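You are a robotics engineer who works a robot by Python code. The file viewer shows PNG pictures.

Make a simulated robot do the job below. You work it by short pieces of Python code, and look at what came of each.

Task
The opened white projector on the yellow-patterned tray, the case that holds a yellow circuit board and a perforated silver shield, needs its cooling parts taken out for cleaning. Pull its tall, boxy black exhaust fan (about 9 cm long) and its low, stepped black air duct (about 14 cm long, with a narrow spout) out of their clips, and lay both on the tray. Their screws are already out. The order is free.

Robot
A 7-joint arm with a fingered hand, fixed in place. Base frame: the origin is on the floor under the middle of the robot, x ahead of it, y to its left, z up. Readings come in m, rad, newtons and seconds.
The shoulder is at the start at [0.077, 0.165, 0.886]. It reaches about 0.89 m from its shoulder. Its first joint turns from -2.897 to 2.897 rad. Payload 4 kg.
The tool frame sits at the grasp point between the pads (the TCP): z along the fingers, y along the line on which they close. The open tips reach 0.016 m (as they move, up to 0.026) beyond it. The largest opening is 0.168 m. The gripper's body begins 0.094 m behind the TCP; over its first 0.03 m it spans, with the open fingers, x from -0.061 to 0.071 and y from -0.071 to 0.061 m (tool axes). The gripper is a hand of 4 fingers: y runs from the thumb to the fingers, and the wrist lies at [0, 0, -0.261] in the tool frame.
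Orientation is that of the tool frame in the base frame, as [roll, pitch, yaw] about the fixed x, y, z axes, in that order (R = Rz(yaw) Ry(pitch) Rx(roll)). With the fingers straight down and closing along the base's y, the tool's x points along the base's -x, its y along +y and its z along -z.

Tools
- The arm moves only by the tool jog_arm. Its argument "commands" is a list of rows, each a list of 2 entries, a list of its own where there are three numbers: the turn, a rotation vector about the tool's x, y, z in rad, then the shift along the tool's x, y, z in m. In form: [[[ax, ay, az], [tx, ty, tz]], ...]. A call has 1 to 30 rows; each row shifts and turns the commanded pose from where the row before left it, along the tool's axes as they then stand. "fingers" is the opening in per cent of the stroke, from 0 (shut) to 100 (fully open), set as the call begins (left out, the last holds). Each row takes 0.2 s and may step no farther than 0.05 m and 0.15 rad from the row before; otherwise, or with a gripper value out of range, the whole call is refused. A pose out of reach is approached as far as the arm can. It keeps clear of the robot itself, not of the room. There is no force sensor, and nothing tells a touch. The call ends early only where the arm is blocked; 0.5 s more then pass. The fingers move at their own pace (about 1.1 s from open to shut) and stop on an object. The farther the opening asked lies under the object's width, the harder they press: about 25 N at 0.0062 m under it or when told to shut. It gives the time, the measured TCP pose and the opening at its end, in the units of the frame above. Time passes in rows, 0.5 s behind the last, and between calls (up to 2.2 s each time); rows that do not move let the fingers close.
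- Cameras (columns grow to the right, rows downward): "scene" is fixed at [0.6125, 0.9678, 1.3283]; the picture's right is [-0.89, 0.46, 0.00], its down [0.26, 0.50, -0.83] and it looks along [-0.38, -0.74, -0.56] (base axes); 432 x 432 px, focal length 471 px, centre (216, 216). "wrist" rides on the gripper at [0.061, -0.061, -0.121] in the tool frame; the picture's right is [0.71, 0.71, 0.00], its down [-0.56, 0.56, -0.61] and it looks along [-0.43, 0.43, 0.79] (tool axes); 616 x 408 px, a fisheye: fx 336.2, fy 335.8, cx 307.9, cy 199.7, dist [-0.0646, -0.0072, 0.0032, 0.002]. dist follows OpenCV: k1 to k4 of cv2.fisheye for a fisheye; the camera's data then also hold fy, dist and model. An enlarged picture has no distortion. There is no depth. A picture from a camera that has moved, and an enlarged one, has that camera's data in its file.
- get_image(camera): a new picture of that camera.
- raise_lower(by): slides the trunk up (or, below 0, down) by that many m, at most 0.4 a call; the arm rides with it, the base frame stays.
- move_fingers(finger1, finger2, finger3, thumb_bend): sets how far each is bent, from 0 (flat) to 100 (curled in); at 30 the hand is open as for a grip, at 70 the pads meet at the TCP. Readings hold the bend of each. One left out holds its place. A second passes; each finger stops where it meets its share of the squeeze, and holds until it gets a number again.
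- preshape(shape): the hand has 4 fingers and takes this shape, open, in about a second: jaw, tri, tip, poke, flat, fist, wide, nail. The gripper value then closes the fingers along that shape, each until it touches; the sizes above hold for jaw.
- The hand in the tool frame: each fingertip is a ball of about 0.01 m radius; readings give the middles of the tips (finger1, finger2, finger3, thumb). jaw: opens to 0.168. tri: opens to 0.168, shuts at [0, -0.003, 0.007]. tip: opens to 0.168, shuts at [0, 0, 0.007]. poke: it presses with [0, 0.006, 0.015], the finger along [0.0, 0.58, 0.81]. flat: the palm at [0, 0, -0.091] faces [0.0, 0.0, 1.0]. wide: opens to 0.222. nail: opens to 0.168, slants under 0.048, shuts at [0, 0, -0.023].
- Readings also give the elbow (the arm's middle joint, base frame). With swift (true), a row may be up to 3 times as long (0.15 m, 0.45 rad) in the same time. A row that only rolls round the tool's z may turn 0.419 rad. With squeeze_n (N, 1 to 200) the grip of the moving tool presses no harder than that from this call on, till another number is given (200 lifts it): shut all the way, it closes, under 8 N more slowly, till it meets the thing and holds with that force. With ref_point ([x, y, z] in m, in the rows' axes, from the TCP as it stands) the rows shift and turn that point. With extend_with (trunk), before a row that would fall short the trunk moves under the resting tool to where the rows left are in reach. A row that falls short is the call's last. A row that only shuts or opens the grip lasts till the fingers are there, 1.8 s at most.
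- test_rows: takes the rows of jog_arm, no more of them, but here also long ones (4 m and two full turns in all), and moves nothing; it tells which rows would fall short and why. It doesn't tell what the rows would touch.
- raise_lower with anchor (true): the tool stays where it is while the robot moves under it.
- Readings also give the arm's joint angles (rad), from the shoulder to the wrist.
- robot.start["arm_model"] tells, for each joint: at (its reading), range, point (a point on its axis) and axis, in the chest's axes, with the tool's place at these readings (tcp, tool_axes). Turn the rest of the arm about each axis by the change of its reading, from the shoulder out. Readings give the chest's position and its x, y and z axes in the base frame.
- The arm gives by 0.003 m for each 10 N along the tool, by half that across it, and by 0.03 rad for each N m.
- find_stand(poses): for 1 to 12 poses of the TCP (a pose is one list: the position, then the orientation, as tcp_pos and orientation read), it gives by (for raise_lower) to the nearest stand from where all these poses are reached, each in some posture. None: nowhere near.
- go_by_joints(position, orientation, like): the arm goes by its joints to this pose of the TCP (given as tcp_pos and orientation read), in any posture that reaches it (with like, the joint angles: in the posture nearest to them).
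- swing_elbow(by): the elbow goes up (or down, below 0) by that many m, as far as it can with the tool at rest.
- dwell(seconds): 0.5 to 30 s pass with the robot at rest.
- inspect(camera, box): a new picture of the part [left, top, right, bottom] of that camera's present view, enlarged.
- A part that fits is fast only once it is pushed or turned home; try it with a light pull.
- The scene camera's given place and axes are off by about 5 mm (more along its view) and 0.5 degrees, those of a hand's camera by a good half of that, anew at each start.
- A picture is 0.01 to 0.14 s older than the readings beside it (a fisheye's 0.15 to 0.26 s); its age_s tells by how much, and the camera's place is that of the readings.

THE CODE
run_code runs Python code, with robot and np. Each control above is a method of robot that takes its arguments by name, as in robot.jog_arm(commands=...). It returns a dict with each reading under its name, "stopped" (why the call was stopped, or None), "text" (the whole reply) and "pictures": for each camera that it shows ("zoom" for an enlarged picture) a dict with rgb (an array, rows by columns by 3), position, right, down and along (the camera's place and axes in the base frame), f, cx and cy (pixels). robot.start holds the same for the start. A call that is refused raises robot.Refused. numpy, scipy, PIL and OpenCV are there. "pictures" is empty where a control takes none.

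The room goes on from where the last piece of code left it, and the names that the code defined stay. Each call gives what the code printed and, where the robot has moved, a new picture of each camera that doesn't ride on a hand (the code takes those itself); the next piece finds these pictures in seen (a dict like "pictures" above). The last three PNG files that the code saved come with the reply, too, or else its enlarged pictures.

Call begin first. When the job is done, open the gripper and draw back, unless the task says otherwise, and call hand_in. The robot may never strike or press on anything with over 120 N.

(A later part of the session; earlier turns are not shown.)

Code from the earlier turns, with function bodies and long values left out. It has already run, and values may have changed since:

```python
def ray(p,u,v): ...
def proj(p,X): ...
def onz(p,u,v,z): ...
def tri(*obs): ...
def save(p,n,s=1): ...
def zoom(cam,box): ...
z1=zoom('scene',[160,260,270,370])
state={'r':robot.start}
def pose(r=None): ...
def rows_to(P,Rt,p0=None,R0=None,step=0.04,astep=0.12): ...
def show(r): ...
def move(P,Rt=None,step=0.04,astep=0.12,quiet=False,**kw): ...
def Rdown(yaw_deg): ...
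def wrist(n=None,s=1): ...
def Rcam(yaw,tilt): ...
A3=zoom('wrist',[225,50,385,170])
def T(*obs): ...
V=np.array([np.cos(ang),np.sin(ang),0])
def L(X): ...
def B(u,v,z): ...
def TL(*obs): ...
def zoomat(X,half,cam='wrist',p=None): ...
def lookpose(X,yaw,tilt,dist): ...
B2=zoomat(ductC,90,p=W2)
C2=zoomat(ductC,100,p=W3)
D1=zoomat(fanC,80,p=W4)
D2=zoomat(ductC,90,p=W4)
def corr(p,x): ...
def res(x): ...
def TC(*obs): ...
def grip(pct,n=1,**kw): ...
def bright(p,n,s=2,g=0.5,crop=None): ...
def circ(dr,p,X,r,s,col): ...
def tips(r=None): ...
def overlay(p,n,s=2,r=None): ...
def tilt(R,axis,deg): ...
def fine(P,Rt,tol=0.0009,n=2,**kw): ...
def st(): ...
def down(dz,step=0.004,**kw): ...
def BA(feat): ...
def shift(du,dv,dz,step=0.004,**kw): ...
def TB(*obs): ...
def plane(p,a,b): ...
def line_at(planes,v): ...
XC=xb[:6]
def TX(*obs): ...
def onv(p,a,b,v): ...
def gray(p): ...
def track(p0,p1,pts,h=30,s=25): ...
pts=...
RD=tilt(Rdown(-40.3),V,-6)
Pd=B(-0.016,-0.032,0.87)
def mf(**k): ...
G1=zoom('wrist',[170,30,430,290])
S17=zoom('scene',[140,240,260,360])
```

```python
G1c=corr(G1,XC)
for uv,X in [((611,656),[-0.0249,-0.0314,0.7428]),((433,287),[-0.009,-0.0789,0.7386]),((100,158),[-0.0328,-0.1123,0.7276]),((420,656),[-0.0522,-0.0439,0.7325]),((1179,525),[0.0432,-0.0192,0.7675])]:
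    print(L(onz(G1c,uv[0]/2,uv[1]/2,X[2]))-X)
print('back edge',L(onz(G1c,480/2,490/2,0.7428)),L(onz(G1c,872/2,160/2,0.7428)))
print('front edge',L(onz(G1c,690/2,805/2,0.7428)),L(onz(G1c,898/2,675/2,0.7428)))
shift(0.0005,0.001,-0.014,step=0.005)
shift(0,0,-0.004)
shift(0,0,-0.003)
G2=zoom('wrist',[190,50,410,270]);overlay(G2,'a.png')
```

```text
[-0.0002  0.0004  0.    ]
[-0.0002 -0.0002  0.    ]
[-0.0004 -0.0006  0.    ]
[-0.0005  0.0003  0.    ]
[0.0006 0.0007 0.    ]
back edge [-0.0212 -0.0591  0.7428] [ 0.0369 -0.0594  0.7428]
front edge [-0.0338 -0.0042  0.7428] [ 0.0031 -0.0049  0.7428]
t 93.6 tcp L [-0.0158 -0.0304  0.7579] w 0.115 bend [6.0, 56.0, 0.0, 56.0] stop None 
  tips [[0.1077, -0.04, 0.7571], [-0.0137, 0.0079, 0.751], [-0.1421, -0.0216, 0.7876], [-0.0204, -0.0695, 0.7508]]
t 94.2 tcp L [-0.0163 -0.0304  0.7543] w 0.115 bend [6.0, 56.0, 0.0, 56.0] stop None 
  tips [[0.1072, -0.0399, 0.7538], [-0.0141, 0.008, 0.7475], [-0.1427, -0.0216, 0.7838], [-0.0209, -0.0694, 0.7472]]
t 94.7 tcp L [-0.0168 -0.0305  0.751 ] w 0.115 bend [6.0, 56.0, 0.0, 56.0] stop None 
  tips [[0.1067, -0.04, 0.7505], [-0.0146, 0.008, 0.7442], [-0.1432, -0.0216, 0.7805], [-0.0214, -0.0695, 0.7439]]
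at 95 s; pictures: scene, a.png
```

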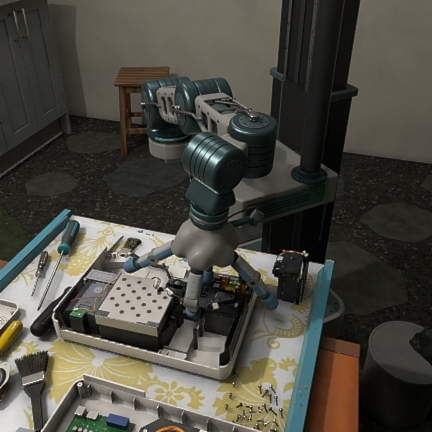

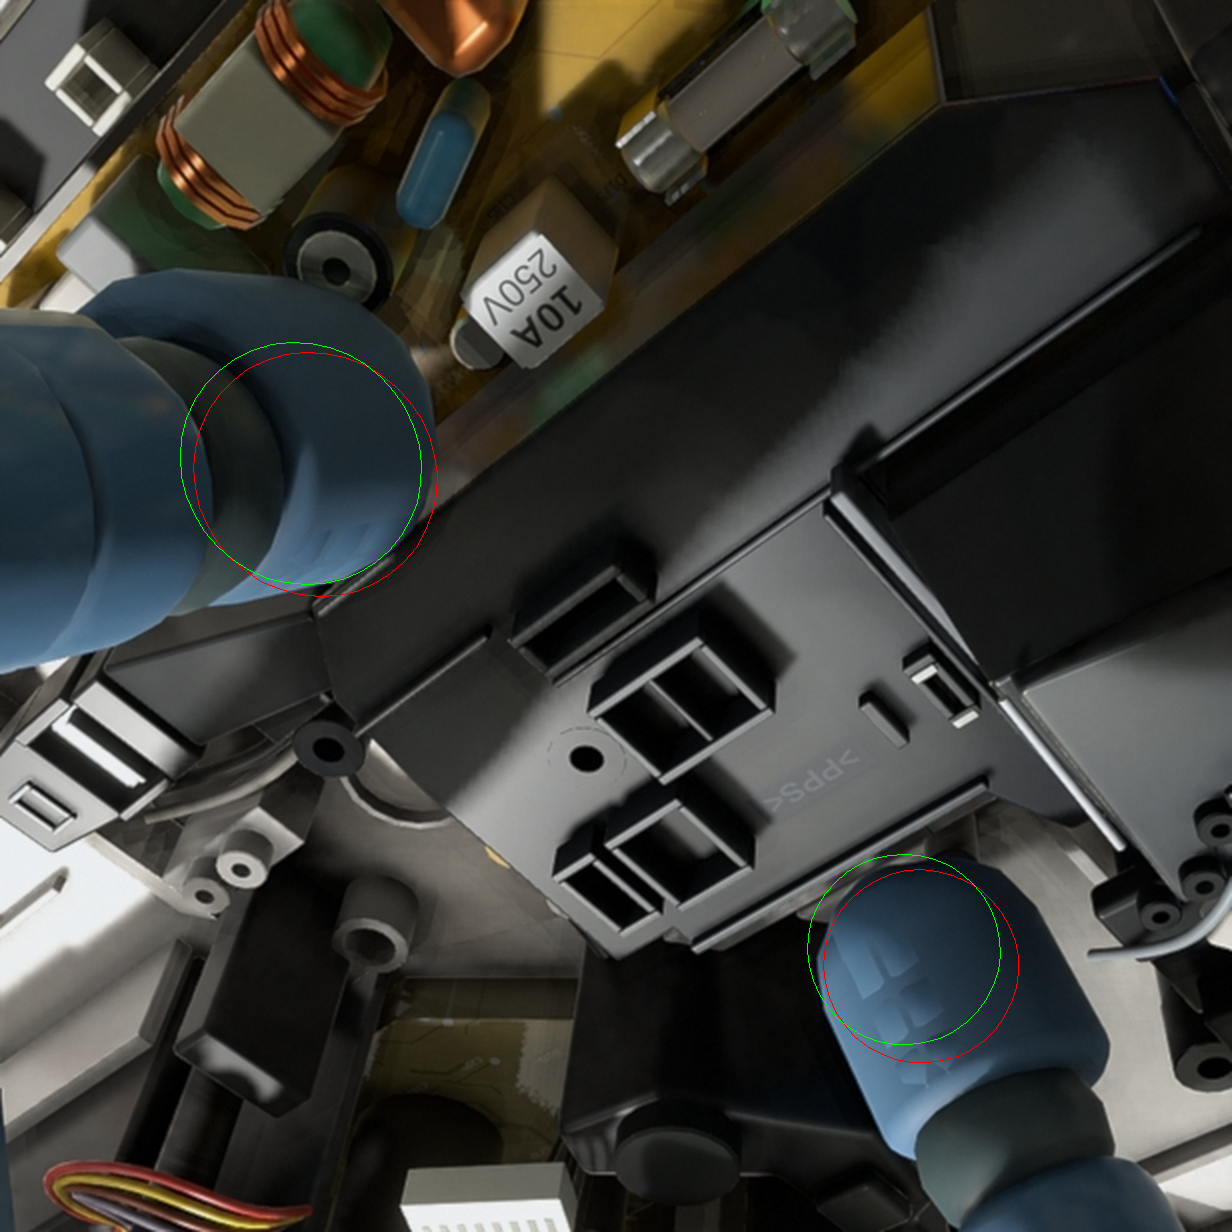

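```python
Gp=G2
for i in range(4):
    shift(0,0,-0.0015)
    Gn=zoom('wrist',[190,50,410,270]);tr=track(Gp,Gn,[(586,758),(535,300),(680,705),(365,940)],h=28,s=15);Gp=Gn
    print(tr,state['r']['joint angles'])
    if abs(tr[0][1])<=2 and abs(tr[2][1])<=2: break
overlay(Gn,'a.png')
```

```text
t 95.2 tcp L [-0.0163 -0.0318  0.7495] w 0.115 bend [6.0, 56.0, 0.0, 56.0] stop None 
  tips [[0.1072, -0.0413, 0.749], [-0.0141, 0.0066, 0.7427], [-0.1427, -0.023, 0.779], [-0.0209, -0.0708, 0.7424]]
[(-4, 3, 0.99), (-5, 2, 0.98), (-4, 3, 0.99), (-4, 2, 0.98)] [0.291, -1.756, 1.122, 0.545, 1.199, 1.484, -0.593]
t 95.9 tcp L [-0.0152 -0.0321  0.7481] w 0.1149 bend [6.0, 56.0, 0.0, 56.0] stop None 
  tips [[0.1084, -0.0415, 0.7478], [-0.0132, 0.0074, 0.7414], [-0.1416, -0.0234, 0.7773], [-0.018, -0.0704, 0.7415]]
[(-2, 6, 1.0), (-3, 6, 1.0), (-2, 6, 0.98), (-2, 5, 0.99)] [0.298, -1.766, 1.127, 0.538, 1.201, 1.482, -0.593]
t 96.6 tcp L [-0.0151 -0.0319  0.7482] w 0.1149 bend [6.0, 56.0, 0.0, 57.0] stop None 
  tips [[0.1084, -0.0413, 0.7479], [-0.0129, 0.0065, 0.7408], [-0.1415, -0.0232, 0.7774], [-0.0185, -0.0708, 0.7409]]
[(0, 2, 0.99), (0, 4, 0.98), (0, 3, 0.98), (0, 1, 0.98)] [0.3, -1.768, 1.129, 0.534, 1.201, 1.48, -0.593]
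t 97.3 tcp L [-0.0151 -0.0319  0.7477] w 0.115 bend [6.0, 56.0, 0.0, 56.0] stop None 
  tips [[0.1085, -0.0412, 0.747], [-0.0132, 0.0072, 0.7414], [-0.1414, -0.0236, 0.7773], [-0.0184, -0.0709, 0.7402]]
[(-1, 1, 0.99), (-1, 1, 0.99), (-1, 1, 0.99), (-1, 1, 0.99)] [0.304, -1.772, 1.133, 0.529, 1.203, 1.48, -0.593]
at 97 s; pictures: scene, a.png
```

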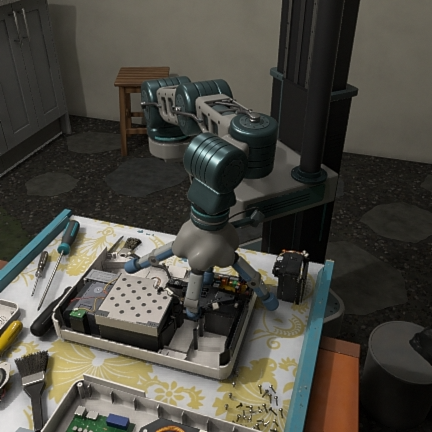

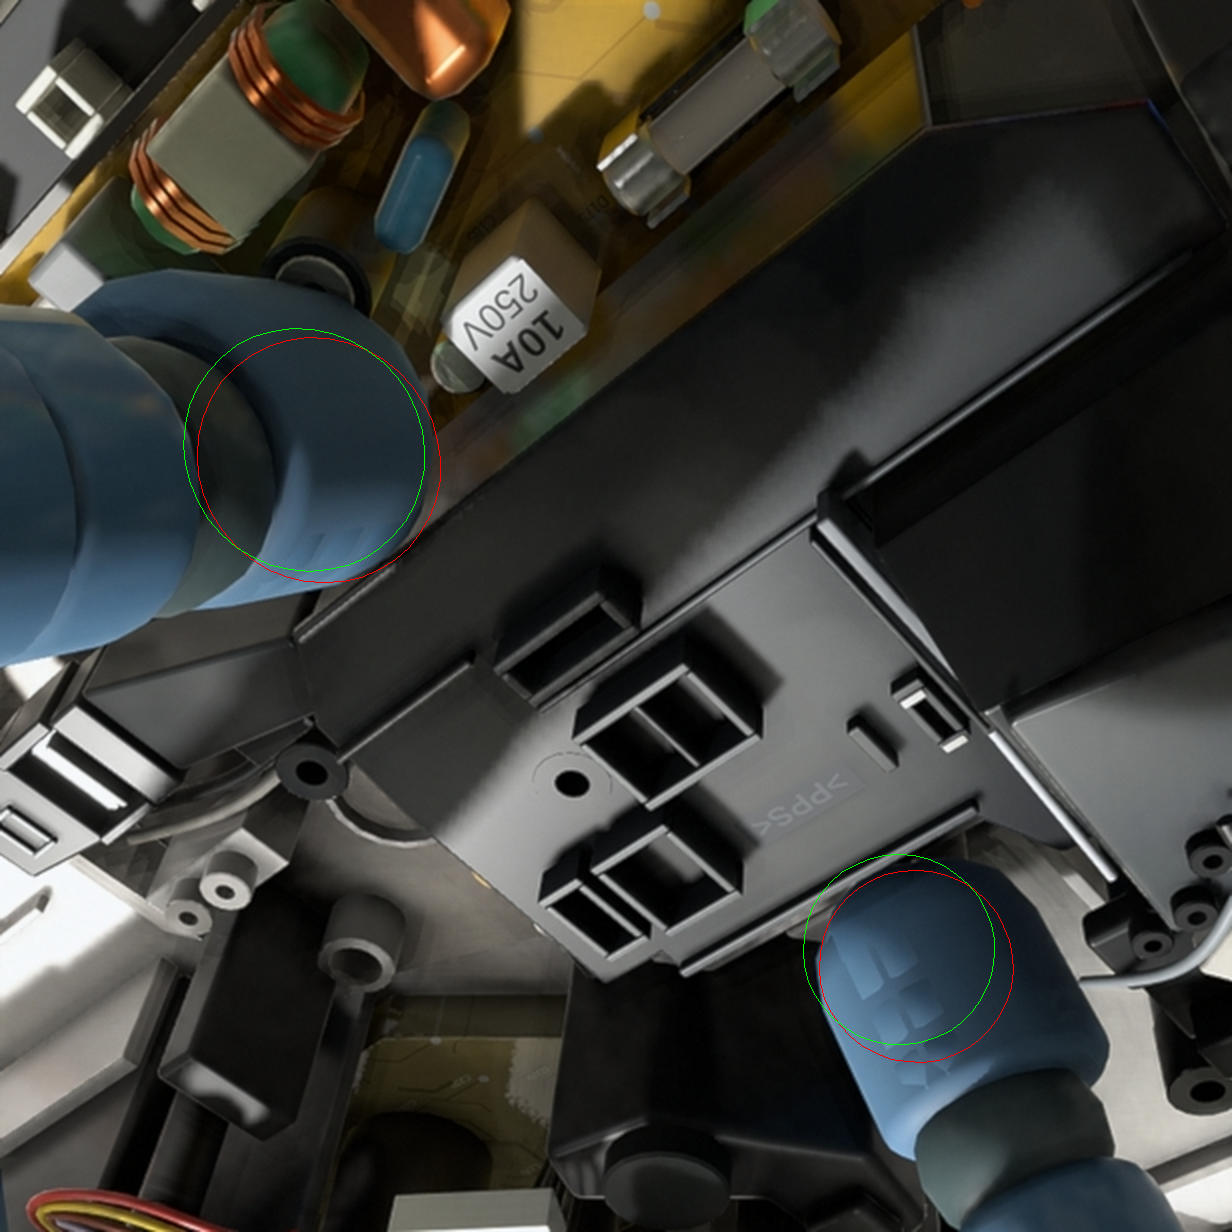

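```python
shift(0,0,0.001)
mf(finger2=70,thumb_bend=70)
r=robot.dwell(seconds=1.0);state['r']=r;st()
G3=zoom('wrist',[190,50,410,270]);overlay(G3,'a.png')
S18=zoom('scene',[150,255,260,365]);save(S18,'b.png',2)
```

```text
t 98.0 tcp L [-0.0151 -0.0319  0.748 ] w 0.1149 bend [6.0, 56.0, 0.0, 53.0] stop None 
  tips [[0.1085, -0.0413, 0.7475], [-0.0139, 0.0067, 0.7408], [-0.1414, -0.0235, 0.7775], [-0.0181, -0.0726, 0.744]]
t 98.9 tcp L [-0.0141 -0.0316  0.7496] w 0.1146 bend [7.0, 57.0, 0.0, 59.0] stop None 
  tips [[0.1094, -0.041, 0.7491], [-0.013, 0.004, 0.7424], [-0.1405, -0.0231, 0.7791], [-0.0173, -0.0669, 0.741]]
  tool [[0.1233, -0.0006, -0.0122], [-0.0006, 0.0355, 0.0074], [-0.129, -0.0005, -0.0163], [0.0002, -0.0355, 0.0086]]
t 99.9 tcp L [-0.0141 -0.0316  0.7497] w 0.1146 bend [7.0, 57.0, 0.0, 59.0] stop None 
  tips [[0.1094, -0.0411, 0.7494], [-0.0129, 0.0039, 0.7424], [-0.1405, -0.023, 0.7789], [-0.0173, -0.0669, 0.7411]]
at 100 s; pictures: scene, a.png, b.png
```

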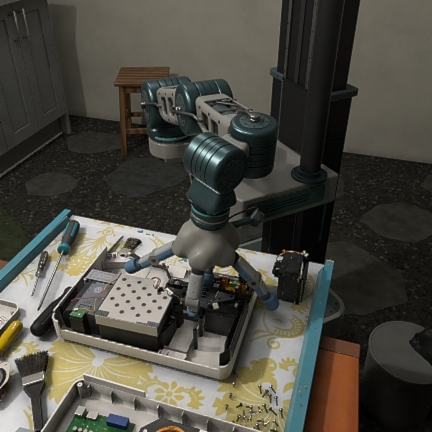

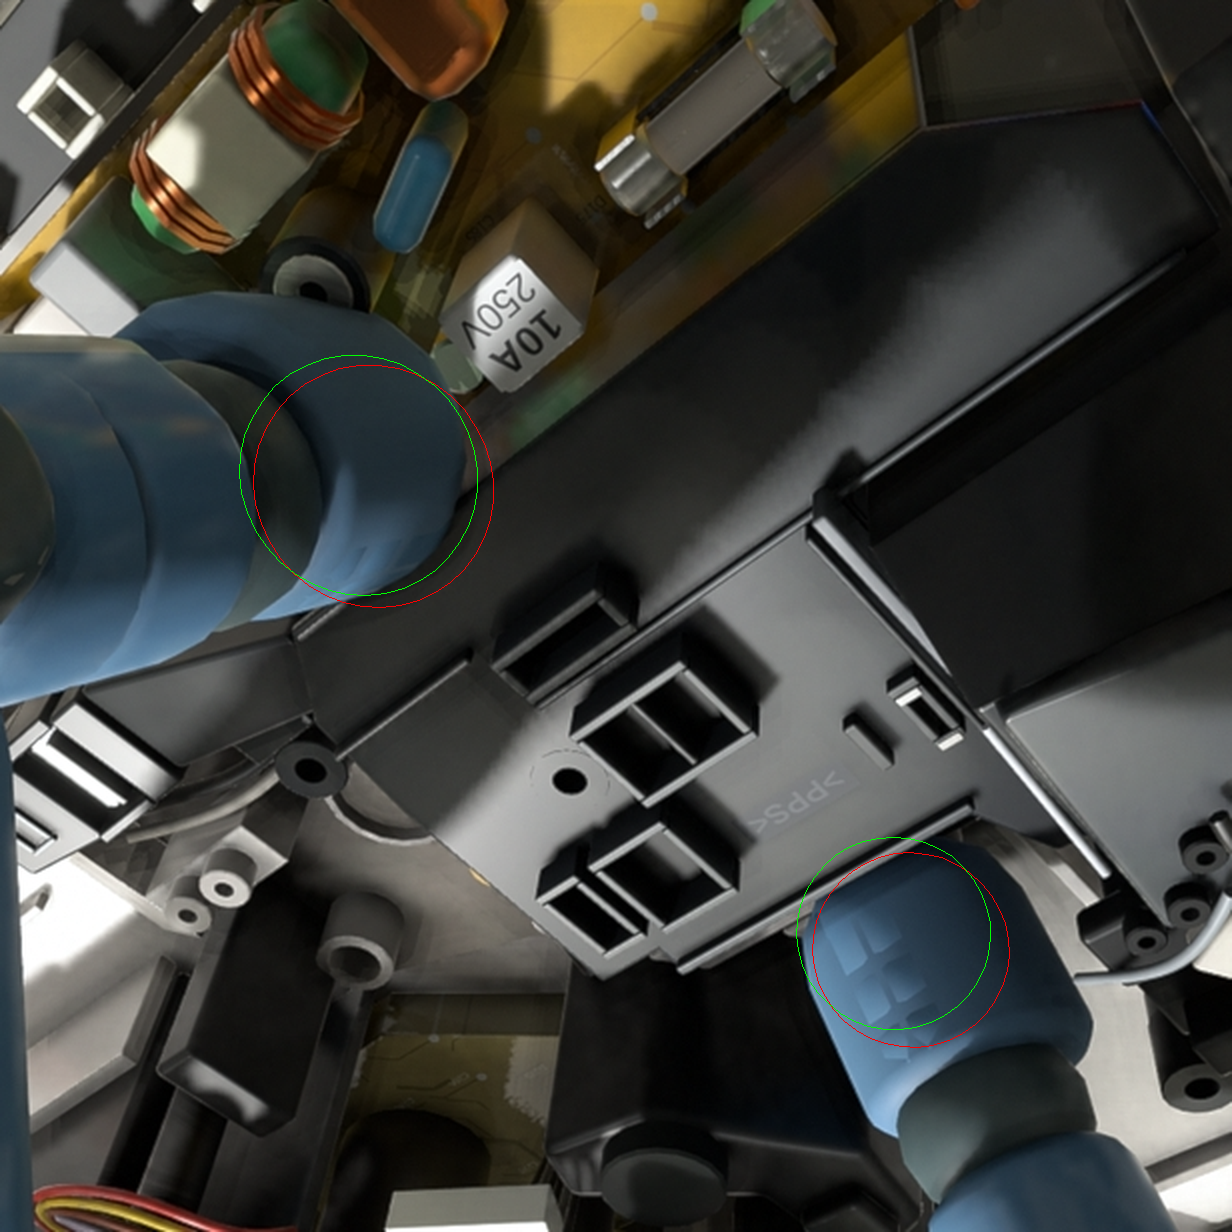

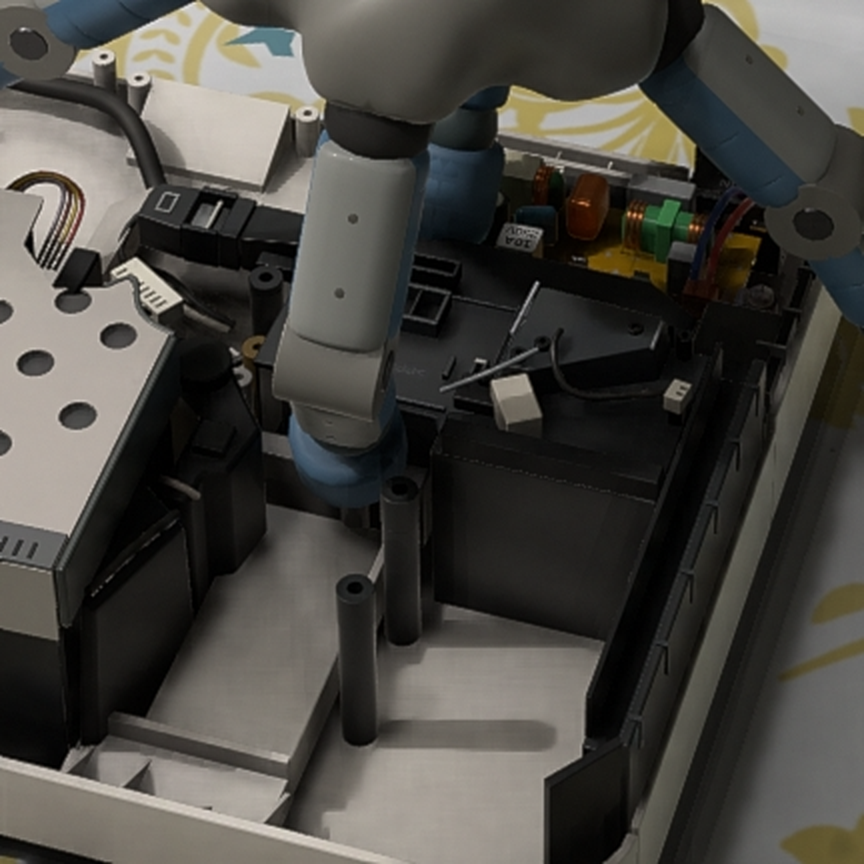

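```python
DP=[(570,780),(665,735),(930,715),(110,770),(1110,130)]
for i in range(5):
    shift(0,0,0.002)
    Gn=zoom('wrist',[190,50,410,270]);tr=track(G3,Gn,DP,h=25,s=22);print('duct',tr,'bg',track(G3,Gn,[(515,325),(362,960)],h=25,s=40))
    if abs(tr[1][1])>=10: break
overlay(Gn,'a.png')
S19=zoom('scene',[150,255,260,365]);save(S19,'b.png',2)
```

```text
t 100.6 tcp L [-0.0141 -0.0316  0.7499] w 0.1146 bend [7.0, 57.0, 0.0, 59.0] stop None 
  tips [[0.1094, -0.041, 0.7494], [-0.0122, 0.005, 0.7414], [-0.1405, -0.023, 0.7794], [-0.0174, -0.0669, 0.7413]]
duct [(2, 1, 0.99), (2, 1, 0.99), (1, 1, 0.98), (1, 0, 0.99), (1, 2, 0.95)] bg [(2, 1, 0.98), (1, 0, 0.98)]
t 100.9 tcp L [-0.0148 -0.0313  0.7501] w 0.1146 bend [7.0, 57.0, 0.0, 59.0] stop None 
  tips [[0.1087, -0.0407, 0.7494], [-0.0129, 0.0052, 0.7415], [-0.1412, -0.0226, 0.7797], [-0.0181, -0.0667, 0.7417]]
duct [(1, -1, 0.99), (1, -1, 0.99), (0, -1, 0.98), (1, -1, 0.99), (1, -1, 0.96)] bg [(1, -1, 0.99), (0, -1, 0.99)]
t 101.6 tcp L [-0.0163 -0.0314  0.7513] w 0.1147 bend [7.0, 57.0, 0.0, 59.0] stop None 
  tips [[0.1073, -0.0409, 0.7506], [-0.0143, 0.0051, 0.7426], [-0.1426, -0.0228, 0.7809], [-0.0195, -0.0668, 0.7429]]
duct [(3, -7, 0.99), (2, -7, 0.98), (2, -7, 0.99), (4, -7, 0.99), (2, -7, 0.93)] bg [(4, -8, 0.98), (3, -5, 0.98)]
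t 102.3 tcp L [-0.0166 -0.0298  0.7528] w 0.1147 bend [7.0, 57.0, 0.0, 59.0] stop None 
  tips [[0.1069, -0.0392, 0.7521], [-0.0149, 0.0066, 0.7429], [-0.1429, -0.0211, 0.7824], [-0.0199, -0.0667, 0.7455]]
duct [(5, -17, 0.98), (5, -18, 0.99), (4, -17, 0.95), (7, -16, 0.99), (3, -19, 0.91)] bg [(7, -18, 0.97), (5, -13, 0.98)]
at 102 s; pictures: scene, a.png, b.png
```

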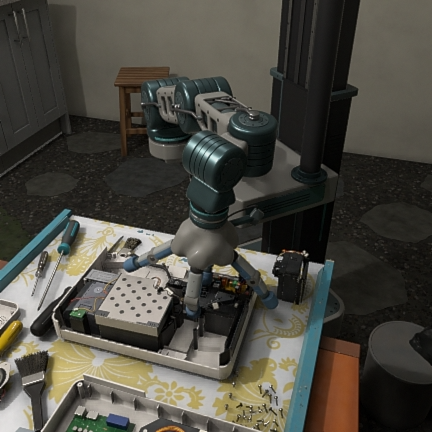

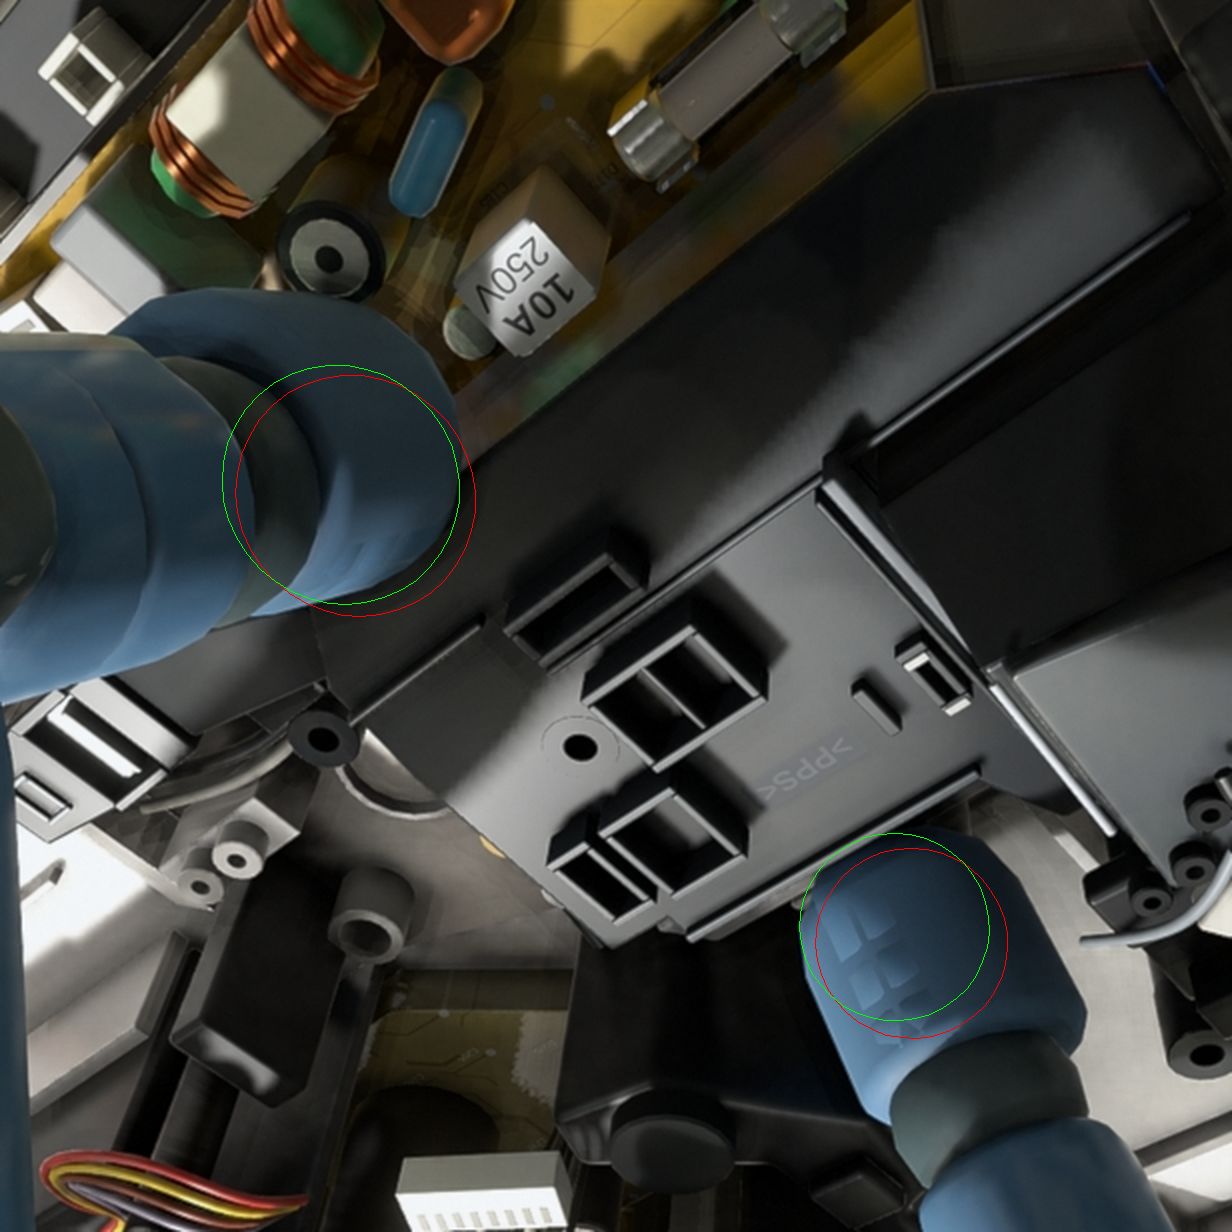

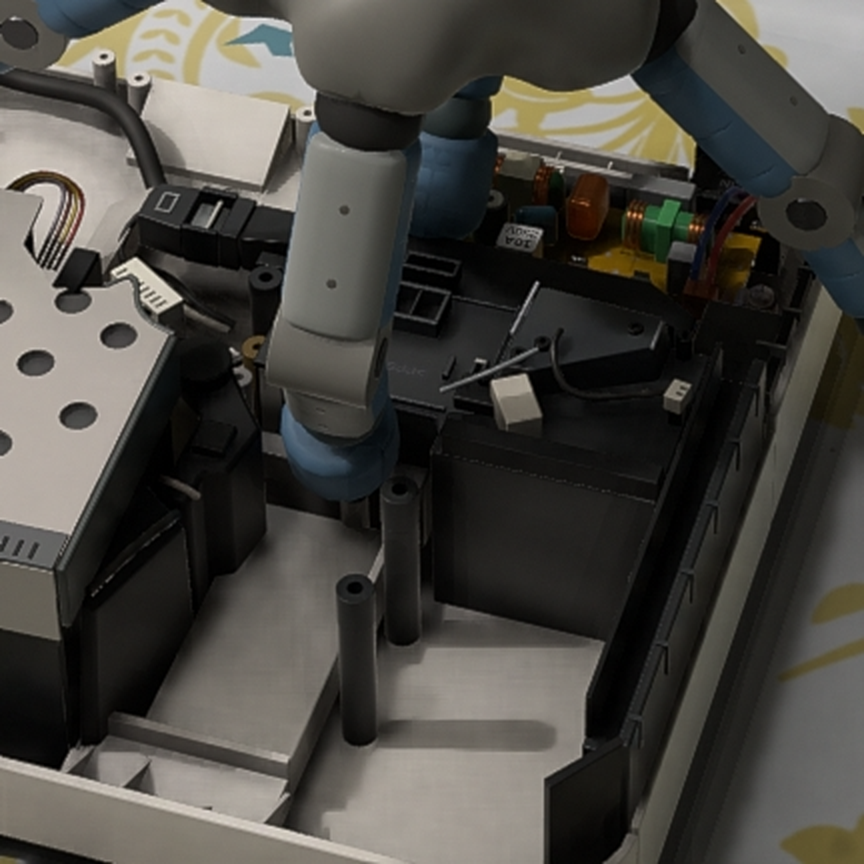

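```python
mf(finger2=56,thumb_bend=56)
shift(0,-0.001,-0.0055,step=0.002)
G4=zoom('wrist',[190,50,410,270]);print(track(G3,G4,DP,h=25,s=22))
mf(finger2=70,thumb_bend=70)
G5=zoom('wrist',[190,50,410,270]);print(track(G3,G5,DP,h=25,s=22))
mf(finger2=75,thumb_bend=75)
G6=zoom('wrist',[190,50,410,270]);print(track(G3,G6,DP,h=25,s=22))
overlay(G4,'a.png');overlay(G6,'b.png')
```

```text
t 103.6 tcp L [-0.0164 -0.0295  0.7527] w 0.1162 bend [7.0, 56.0, 0.0, 57.0] stop None 
  tips [[0.1071, -0.0389, 0.752], [-0.0145, 0.0077, 0.7428], [-0.1427, -0.0208, 0.7823], [-0.0208, -0.0714, 0.7434]]
  tool [[0.1233, -0.0006, -0.0122], [0.0003, 0.0373, 0.0097], [-0.129, -0.0005, -0.0163], [-0.0004, -0.0421, 0.0096]]
t 104.7 tcp L [-0.0165 -0.0302  0.7508] w 0.1159 bend [7.0, 57.0, 0.0, 56.0] stop None 
  tips [[0.1062, -0.0389, 0.7506], [-0.0146, 0.0042, 0.741], [-0.1428, -0.022, 0.7803], [-0.0197, -0.0719, 0.743]]
[(3, -15, 0.97), (3, -16, 0.98), (3, -16, 0.95), (3, -14, 0.98), (4, -22, 0.89)]
t 105.9 tcp L [-0.0169 -0.0311  0.7523] w 0.1151 bend [7.0, 56.0, 0.0, 65.0] stop None 
  tips [[0.1059, -0.0393, 0.7522], [-0.0158, 0.0048, 0.7405], [-0.1433, -0.0233, 0.7817], [-0.0208, -0.066, 0.7378]]
  tool [[0.1224, -0.0003, -0.0124], [0.0, 0.036, 0.0117], [-0.129, -0.0005, -0.0163], [-0.0001, -0.035, 0.0148]]
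[(8, -14, 0.99), (7, -15, 0.99), (6, -15, 0.97), (11, -11, 0.58), (5, -16, 0.9)]
t 106.8 tcp L [-0.0171 -0.0331  0.7521] w 0.1142 bend [7.0, 56.0, 0.0, 66.0] stop None 
  tips [[0.1057, -0.0413, 0.7517], [-0.0159, 0.0041, 0.7396], [-0.1435, -0.0255, 0.7817], [-0.0211, -0.0656, 0.7384]]
  tool [[0.1224, -0.0003, -0.0124], [0.0001, 0.0373, 0.0125], [-0.129, -0.0005, -0.0163], [-0.0005, -0.0326, 0.0139]]
[(17, -6, 0.98), (17, -6, 0.97), (14, -7, 0.95), (19, -5, 0.32), (13, -3, 0.81)]
at 107 s; pictures: scene, a.png, b.png
```

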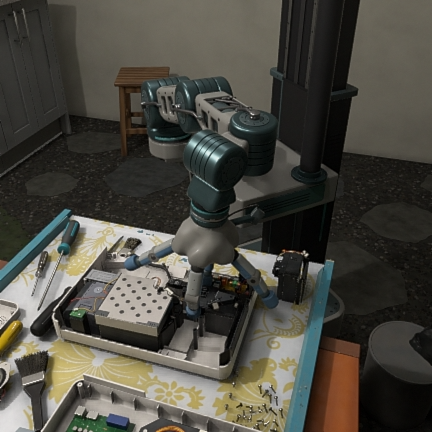

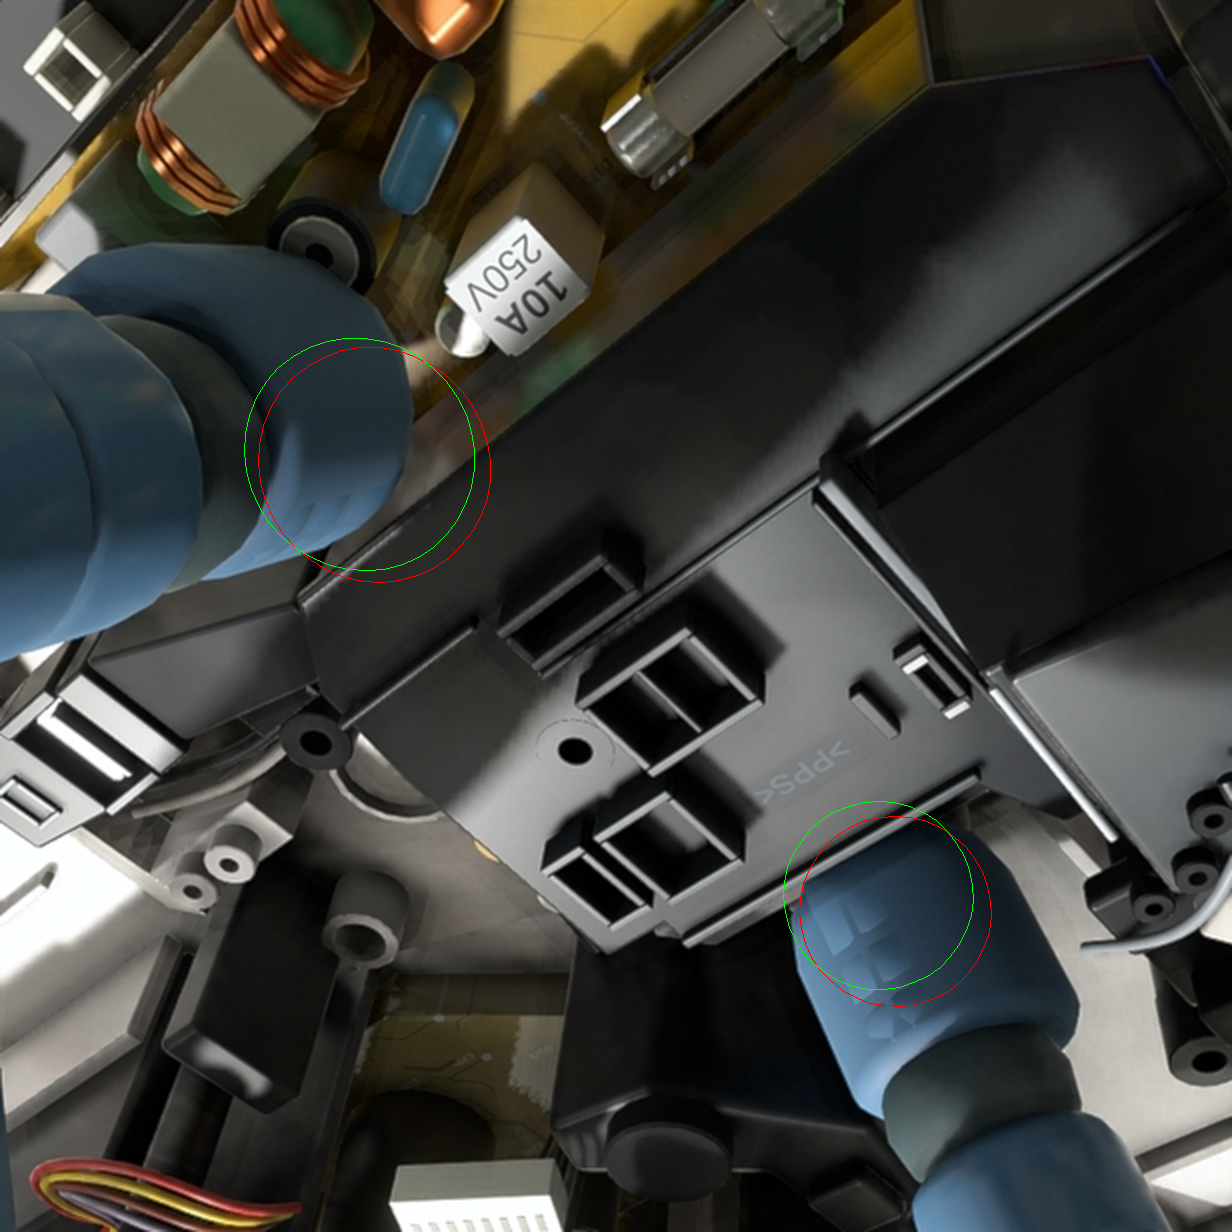

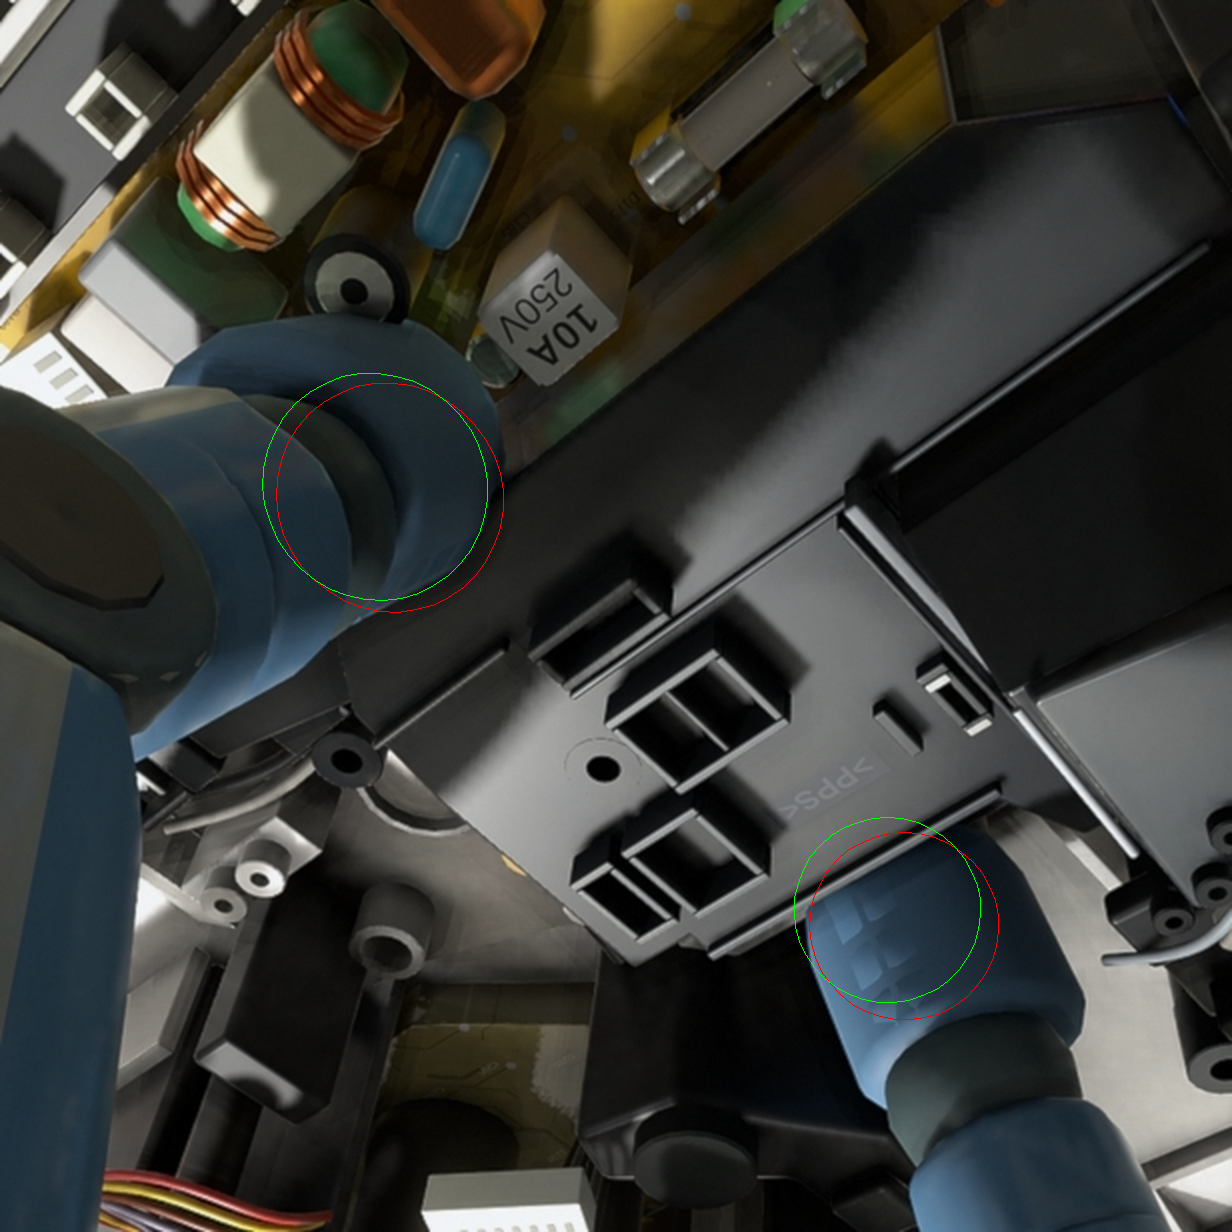

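```python
DP=[(603,768),(698,720),(953,697),(1130,120)]
BG=[(553,318),(388,950)]
for i in range(6):
    shift(0,0,0.002)
    Gn=zoom('wrist',[190,50,410,270]);tr=track(G6,Gn,DP,h=25,s=22);print('duct',tr,'bg',track(G6,Gn,BG,h=25,s=40),state['r']['fingertips'][1],state['r']['fingertips'][3])
    if abs(tr[1][1])>=14: break
overlay(Gn,'a.png')
S19=zoom('scene',[150,255,260,365]);save(S19,'b.png',2)
```

```text
t 107.2 tcp L [-0.0171 -0.0333  0.7523] w 0.1142 bend [7.0, 55.0, 0.0, 66.0] stop None 
  tips [[0.1057, -0.0414, 0.7518], [-0.0168, 0.0044, 0.7392], [-0.1434, -0.0257, 0.782], [-0.0211, -0.0657, 0.7386]]
duct [(0, 0, 1.0), (0, 0, 1.0), (0, 0, 1.0), (0, 0, 0.99)] bg [(0, 0, 0.99), (0, 0, 1.0)] [-0.0007, 0.0377, 0.0131] [-0.0005, -0.0326, 0.0139]
t 107.6 tcp L [-0.0162 -0.0346  0.7541] w 0.114 bend [7.0, 55.0, 0.0, 66.0] stop None 
  tips [[0.1065, -0.0424, 0.7536], [-0.016, 0.0031, 0.7409], [-0.1426, -0.0271, 0.7838], [-0.0202, -0.0671, 0.7405]]
duct [(1, -1, 0.99), (1, -1, 0.99), (1, -1, 0.97), (1, 0, 0.98)] bg [(2, 0, 0.97), (1, -1, 0.98)] [-0.0007, 0.0377, 0.0131] [-0.0005, -0.0326, 0.0139]
t 108.2 tcp L [-0.0166 -0.0334  0.7555] w 0.1135 bend [7.0, 55.0, 0.0, 66.0] stop None 
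  tips [[0.1061, -0.0419, 0.7551], [-0.0147, 0.0053, 0.7421], [-0.1429, -0.0251, 0.7851], [-0.0203, -0.0632, 0.7427]]
duct [(9, 2, 0.99), (9, 2, 0.96), (7, -1, 0.91), (4, 2, 0.94)] bg [(7, -1, 0.91), (3, -3, 0.99)] [0.0007, 0.0388, 0.013] [-0.0003, -0.0299, 0.0132]
t 108.7 tcp L [-0.0169 -0.0335  0.7549] w 0.1132 bend [7.0, 54.0, 0.0, 66.0] stop None 
  tips [[0.1058, -0.0424, 0.7544], [-0.0159, 0.0068, 0.7404], [-0.1432, -0.0247, 0.7846], [-0.02, -0.0623, 0.7437]]
duct [(12, 4, 0.97), (12, 4, 0.93), (10, 1, 0.9), (10, 7, 0.92)] bg [(10, -5, 0.91), (4, -6, 0.97)] [-0.0004, 0.0405, 0.014] [0.0001, -0.0288, 0.0117]
t 109.2 tcp L [-0.0165 -0.0341  0.7573] w 0.1134 bend [7.0, 54.0, 0.0, 66.0] stop None 
  tips [[0.1062, -0.0431, 0.7568], [-0.0151, 0.007, 0.7429], [-0.1428, -0.0253, 0.787], [-0.0197, -0.063, 0.7461]]
duct [(16, 7, 0.95), (17, 7, 0.89), (13, 2, 0.78), (12, 8, 0.89)] bg [(13, -9, 0.85), (6, -10, 0.98)] [0.0, 0.0414, 0.0138] [0.0001, -0.0288, 0.0117]
t 109.7 tcp L [-0.0163 -0.0332  0.7586] w 0.1131 bend [7.0, 53.0, 0.0, 67.0] stop None 
  tips [[0.1064, -0.0419, 0.7582], [-0.0149, 0.008, 0.7443], [-0.1426, -0.0246, 0.7882], [-0.0202, -0.0613, 0.7457]]
duct [(19, 7, 0.95), (19, 6, 0.89), (15, -1, 0.76), (15, 3, 0.84)] bg [(16, -11, 0.82), (7, -13, 0.97)] [0.0, 0.0414, 0.0138] [-0.0006, -0.0281, 0.0134]
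at 110 s; pictures: scene, a.png, b.png
```

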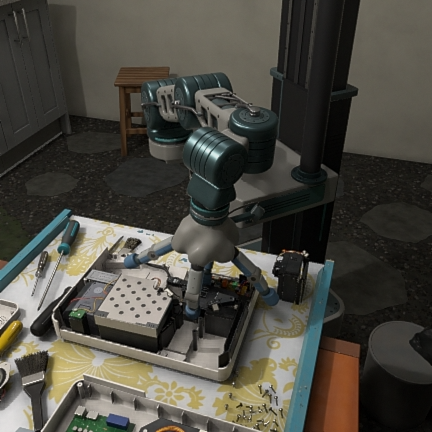

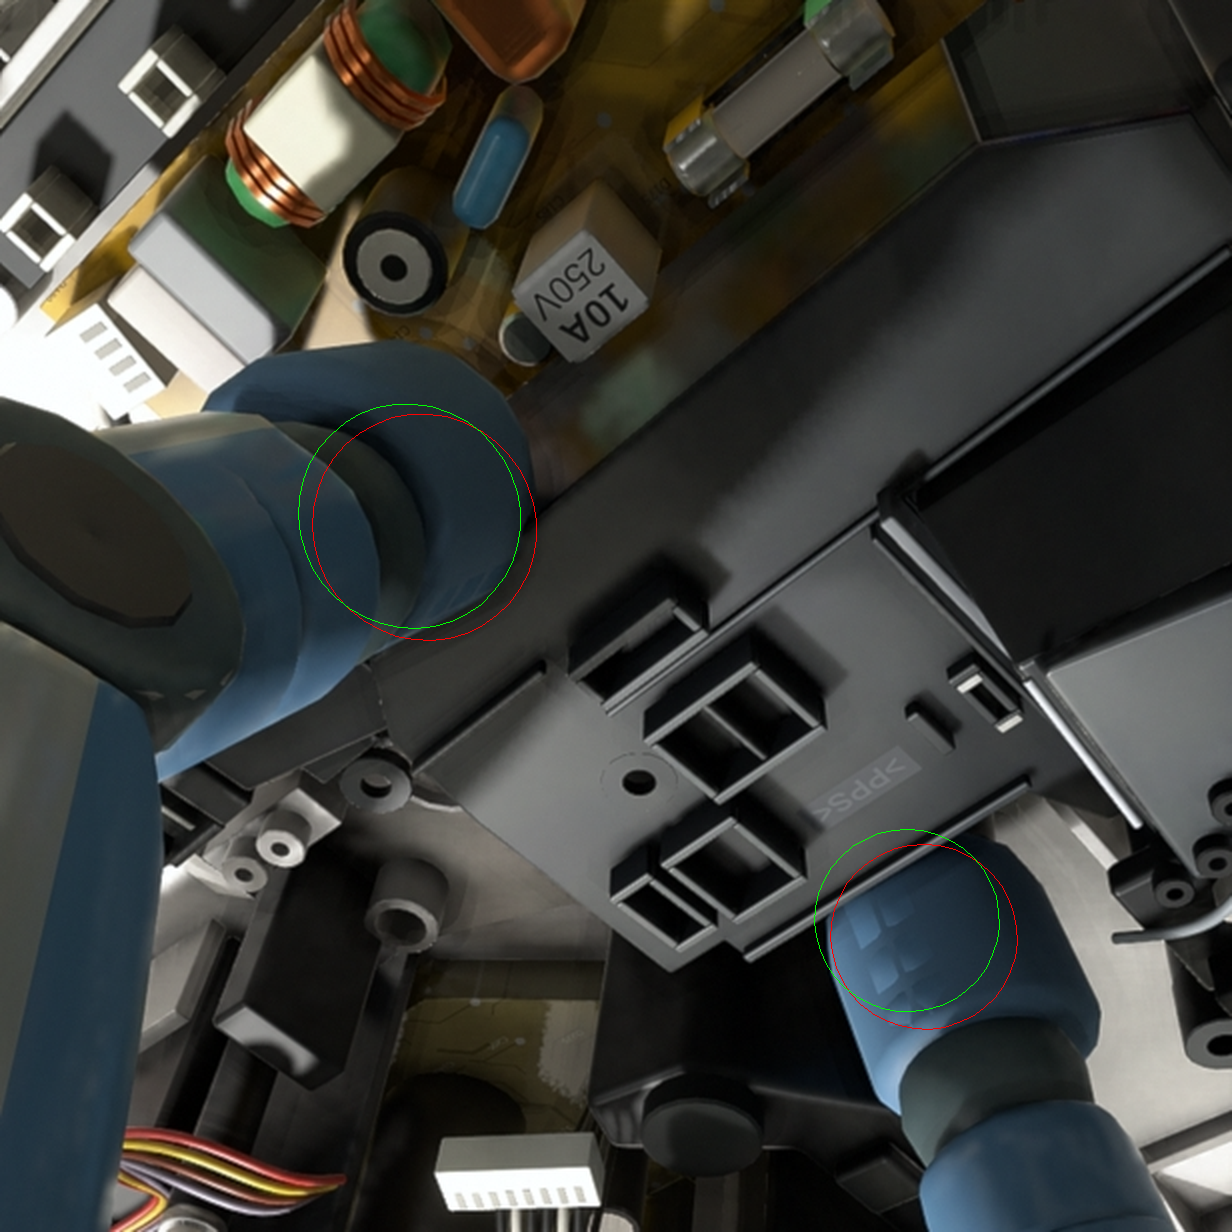

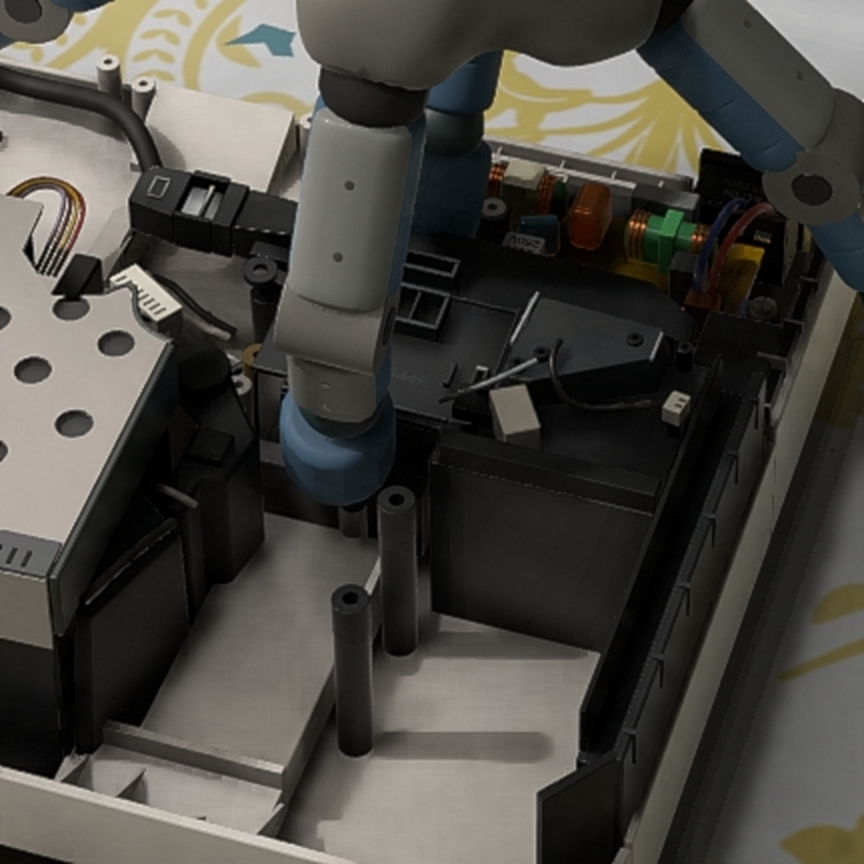

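```python
G7=Gn
DP=[(639,781),(735,730),(985,695),(1130,140)]
BG=[(580,295),(405,925),(520,1165)]
def step(du,dv,dz):
    global Gn
    shift(du,dv,dz,step=0.002)
    Gn=zoom('wrist',[190,50,410,270]);tr=track(G7,Gn,DP,h=25,s=22);print('duct',tr,'bg',track(G7,Gn,BG[:2],h=25,s=45),state['r']['fingertips'][1],state['r']['fingertips'][3])
step(0,-0.002,0.001)
step(0,-0.001,0.002)
step(0,0,0.002)
overlay(Gn,'a.png')
S20=zoom('scene',[150,255,260,365]);save(S20,'b.png',2)
```

```text
t 110.3 tcp L [-0.0165 -0.0337  0.7602] w 0.1132 bend [7.0, 53.0, 0.0, 67.0] stop None 
  tips [[0.1062, -0.0422, 0.7596], [-0.015, 0.009, 0.7454], [-0.1428, -0.0254, 0.7901], [-0.0196, -0.061, 0.7474]]
duct [(4, 4, 0.98), (5, 3, 0.98), (4, 2, 0.96), (3, 5, 0.99)] bg [(5, 3, 0.94), (3, 0, 0.98)] [0.0002, 0.0429, 0.0143] [0.0001, -0.0273, 0.0132]
t 111.2 tcp L [-0.0162 -0.0357  0.7639] w 0.1127 bend [7.0, 52.0, 0.0, 67.0] stop None 
  tips [[0.1065, -0.0446, 0.7634], [-0.0143, 0.0077, 0.75], [-0.1425, -0.0271, 0.7936], [-0.019, -0.0608, 0.7523]]
duct [(12, 11, 0.93), (12, 12, 0.93), (11, 11, 0.73), (7, 20, 0.97)] bg [(17, -4, 0.88), (12, -12, 0.97)] [0.0003, 0.0436, 0.0135] [0.0002, -0.0251, 0.0119]
t 111.6 tcp L [-0.0161 -0.0347  0.7666] w 0.1126 bend [7.0, 52.0, 0.0, 67.0] stop None 
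  tips [[0.1066, -0.0436, 0.7661], [-0.0142, 0.0088, 0.7528], [-0.1424, -0.0261, 0.7963], [-0.0189, -0.0598, 0.755]]
duct [(13, 12, 0.93), (13, 12, 0.94), (11, 10, 0.75), (7, 19, 0.97)] bg [(18, -6, 0.87), (12, -14, 0.96)] [0.0003, 0.0436, 0.0135] [0.0002, -0.0251, 0.0119]
at 112 s; pictures: scene, a.png, b.png
```

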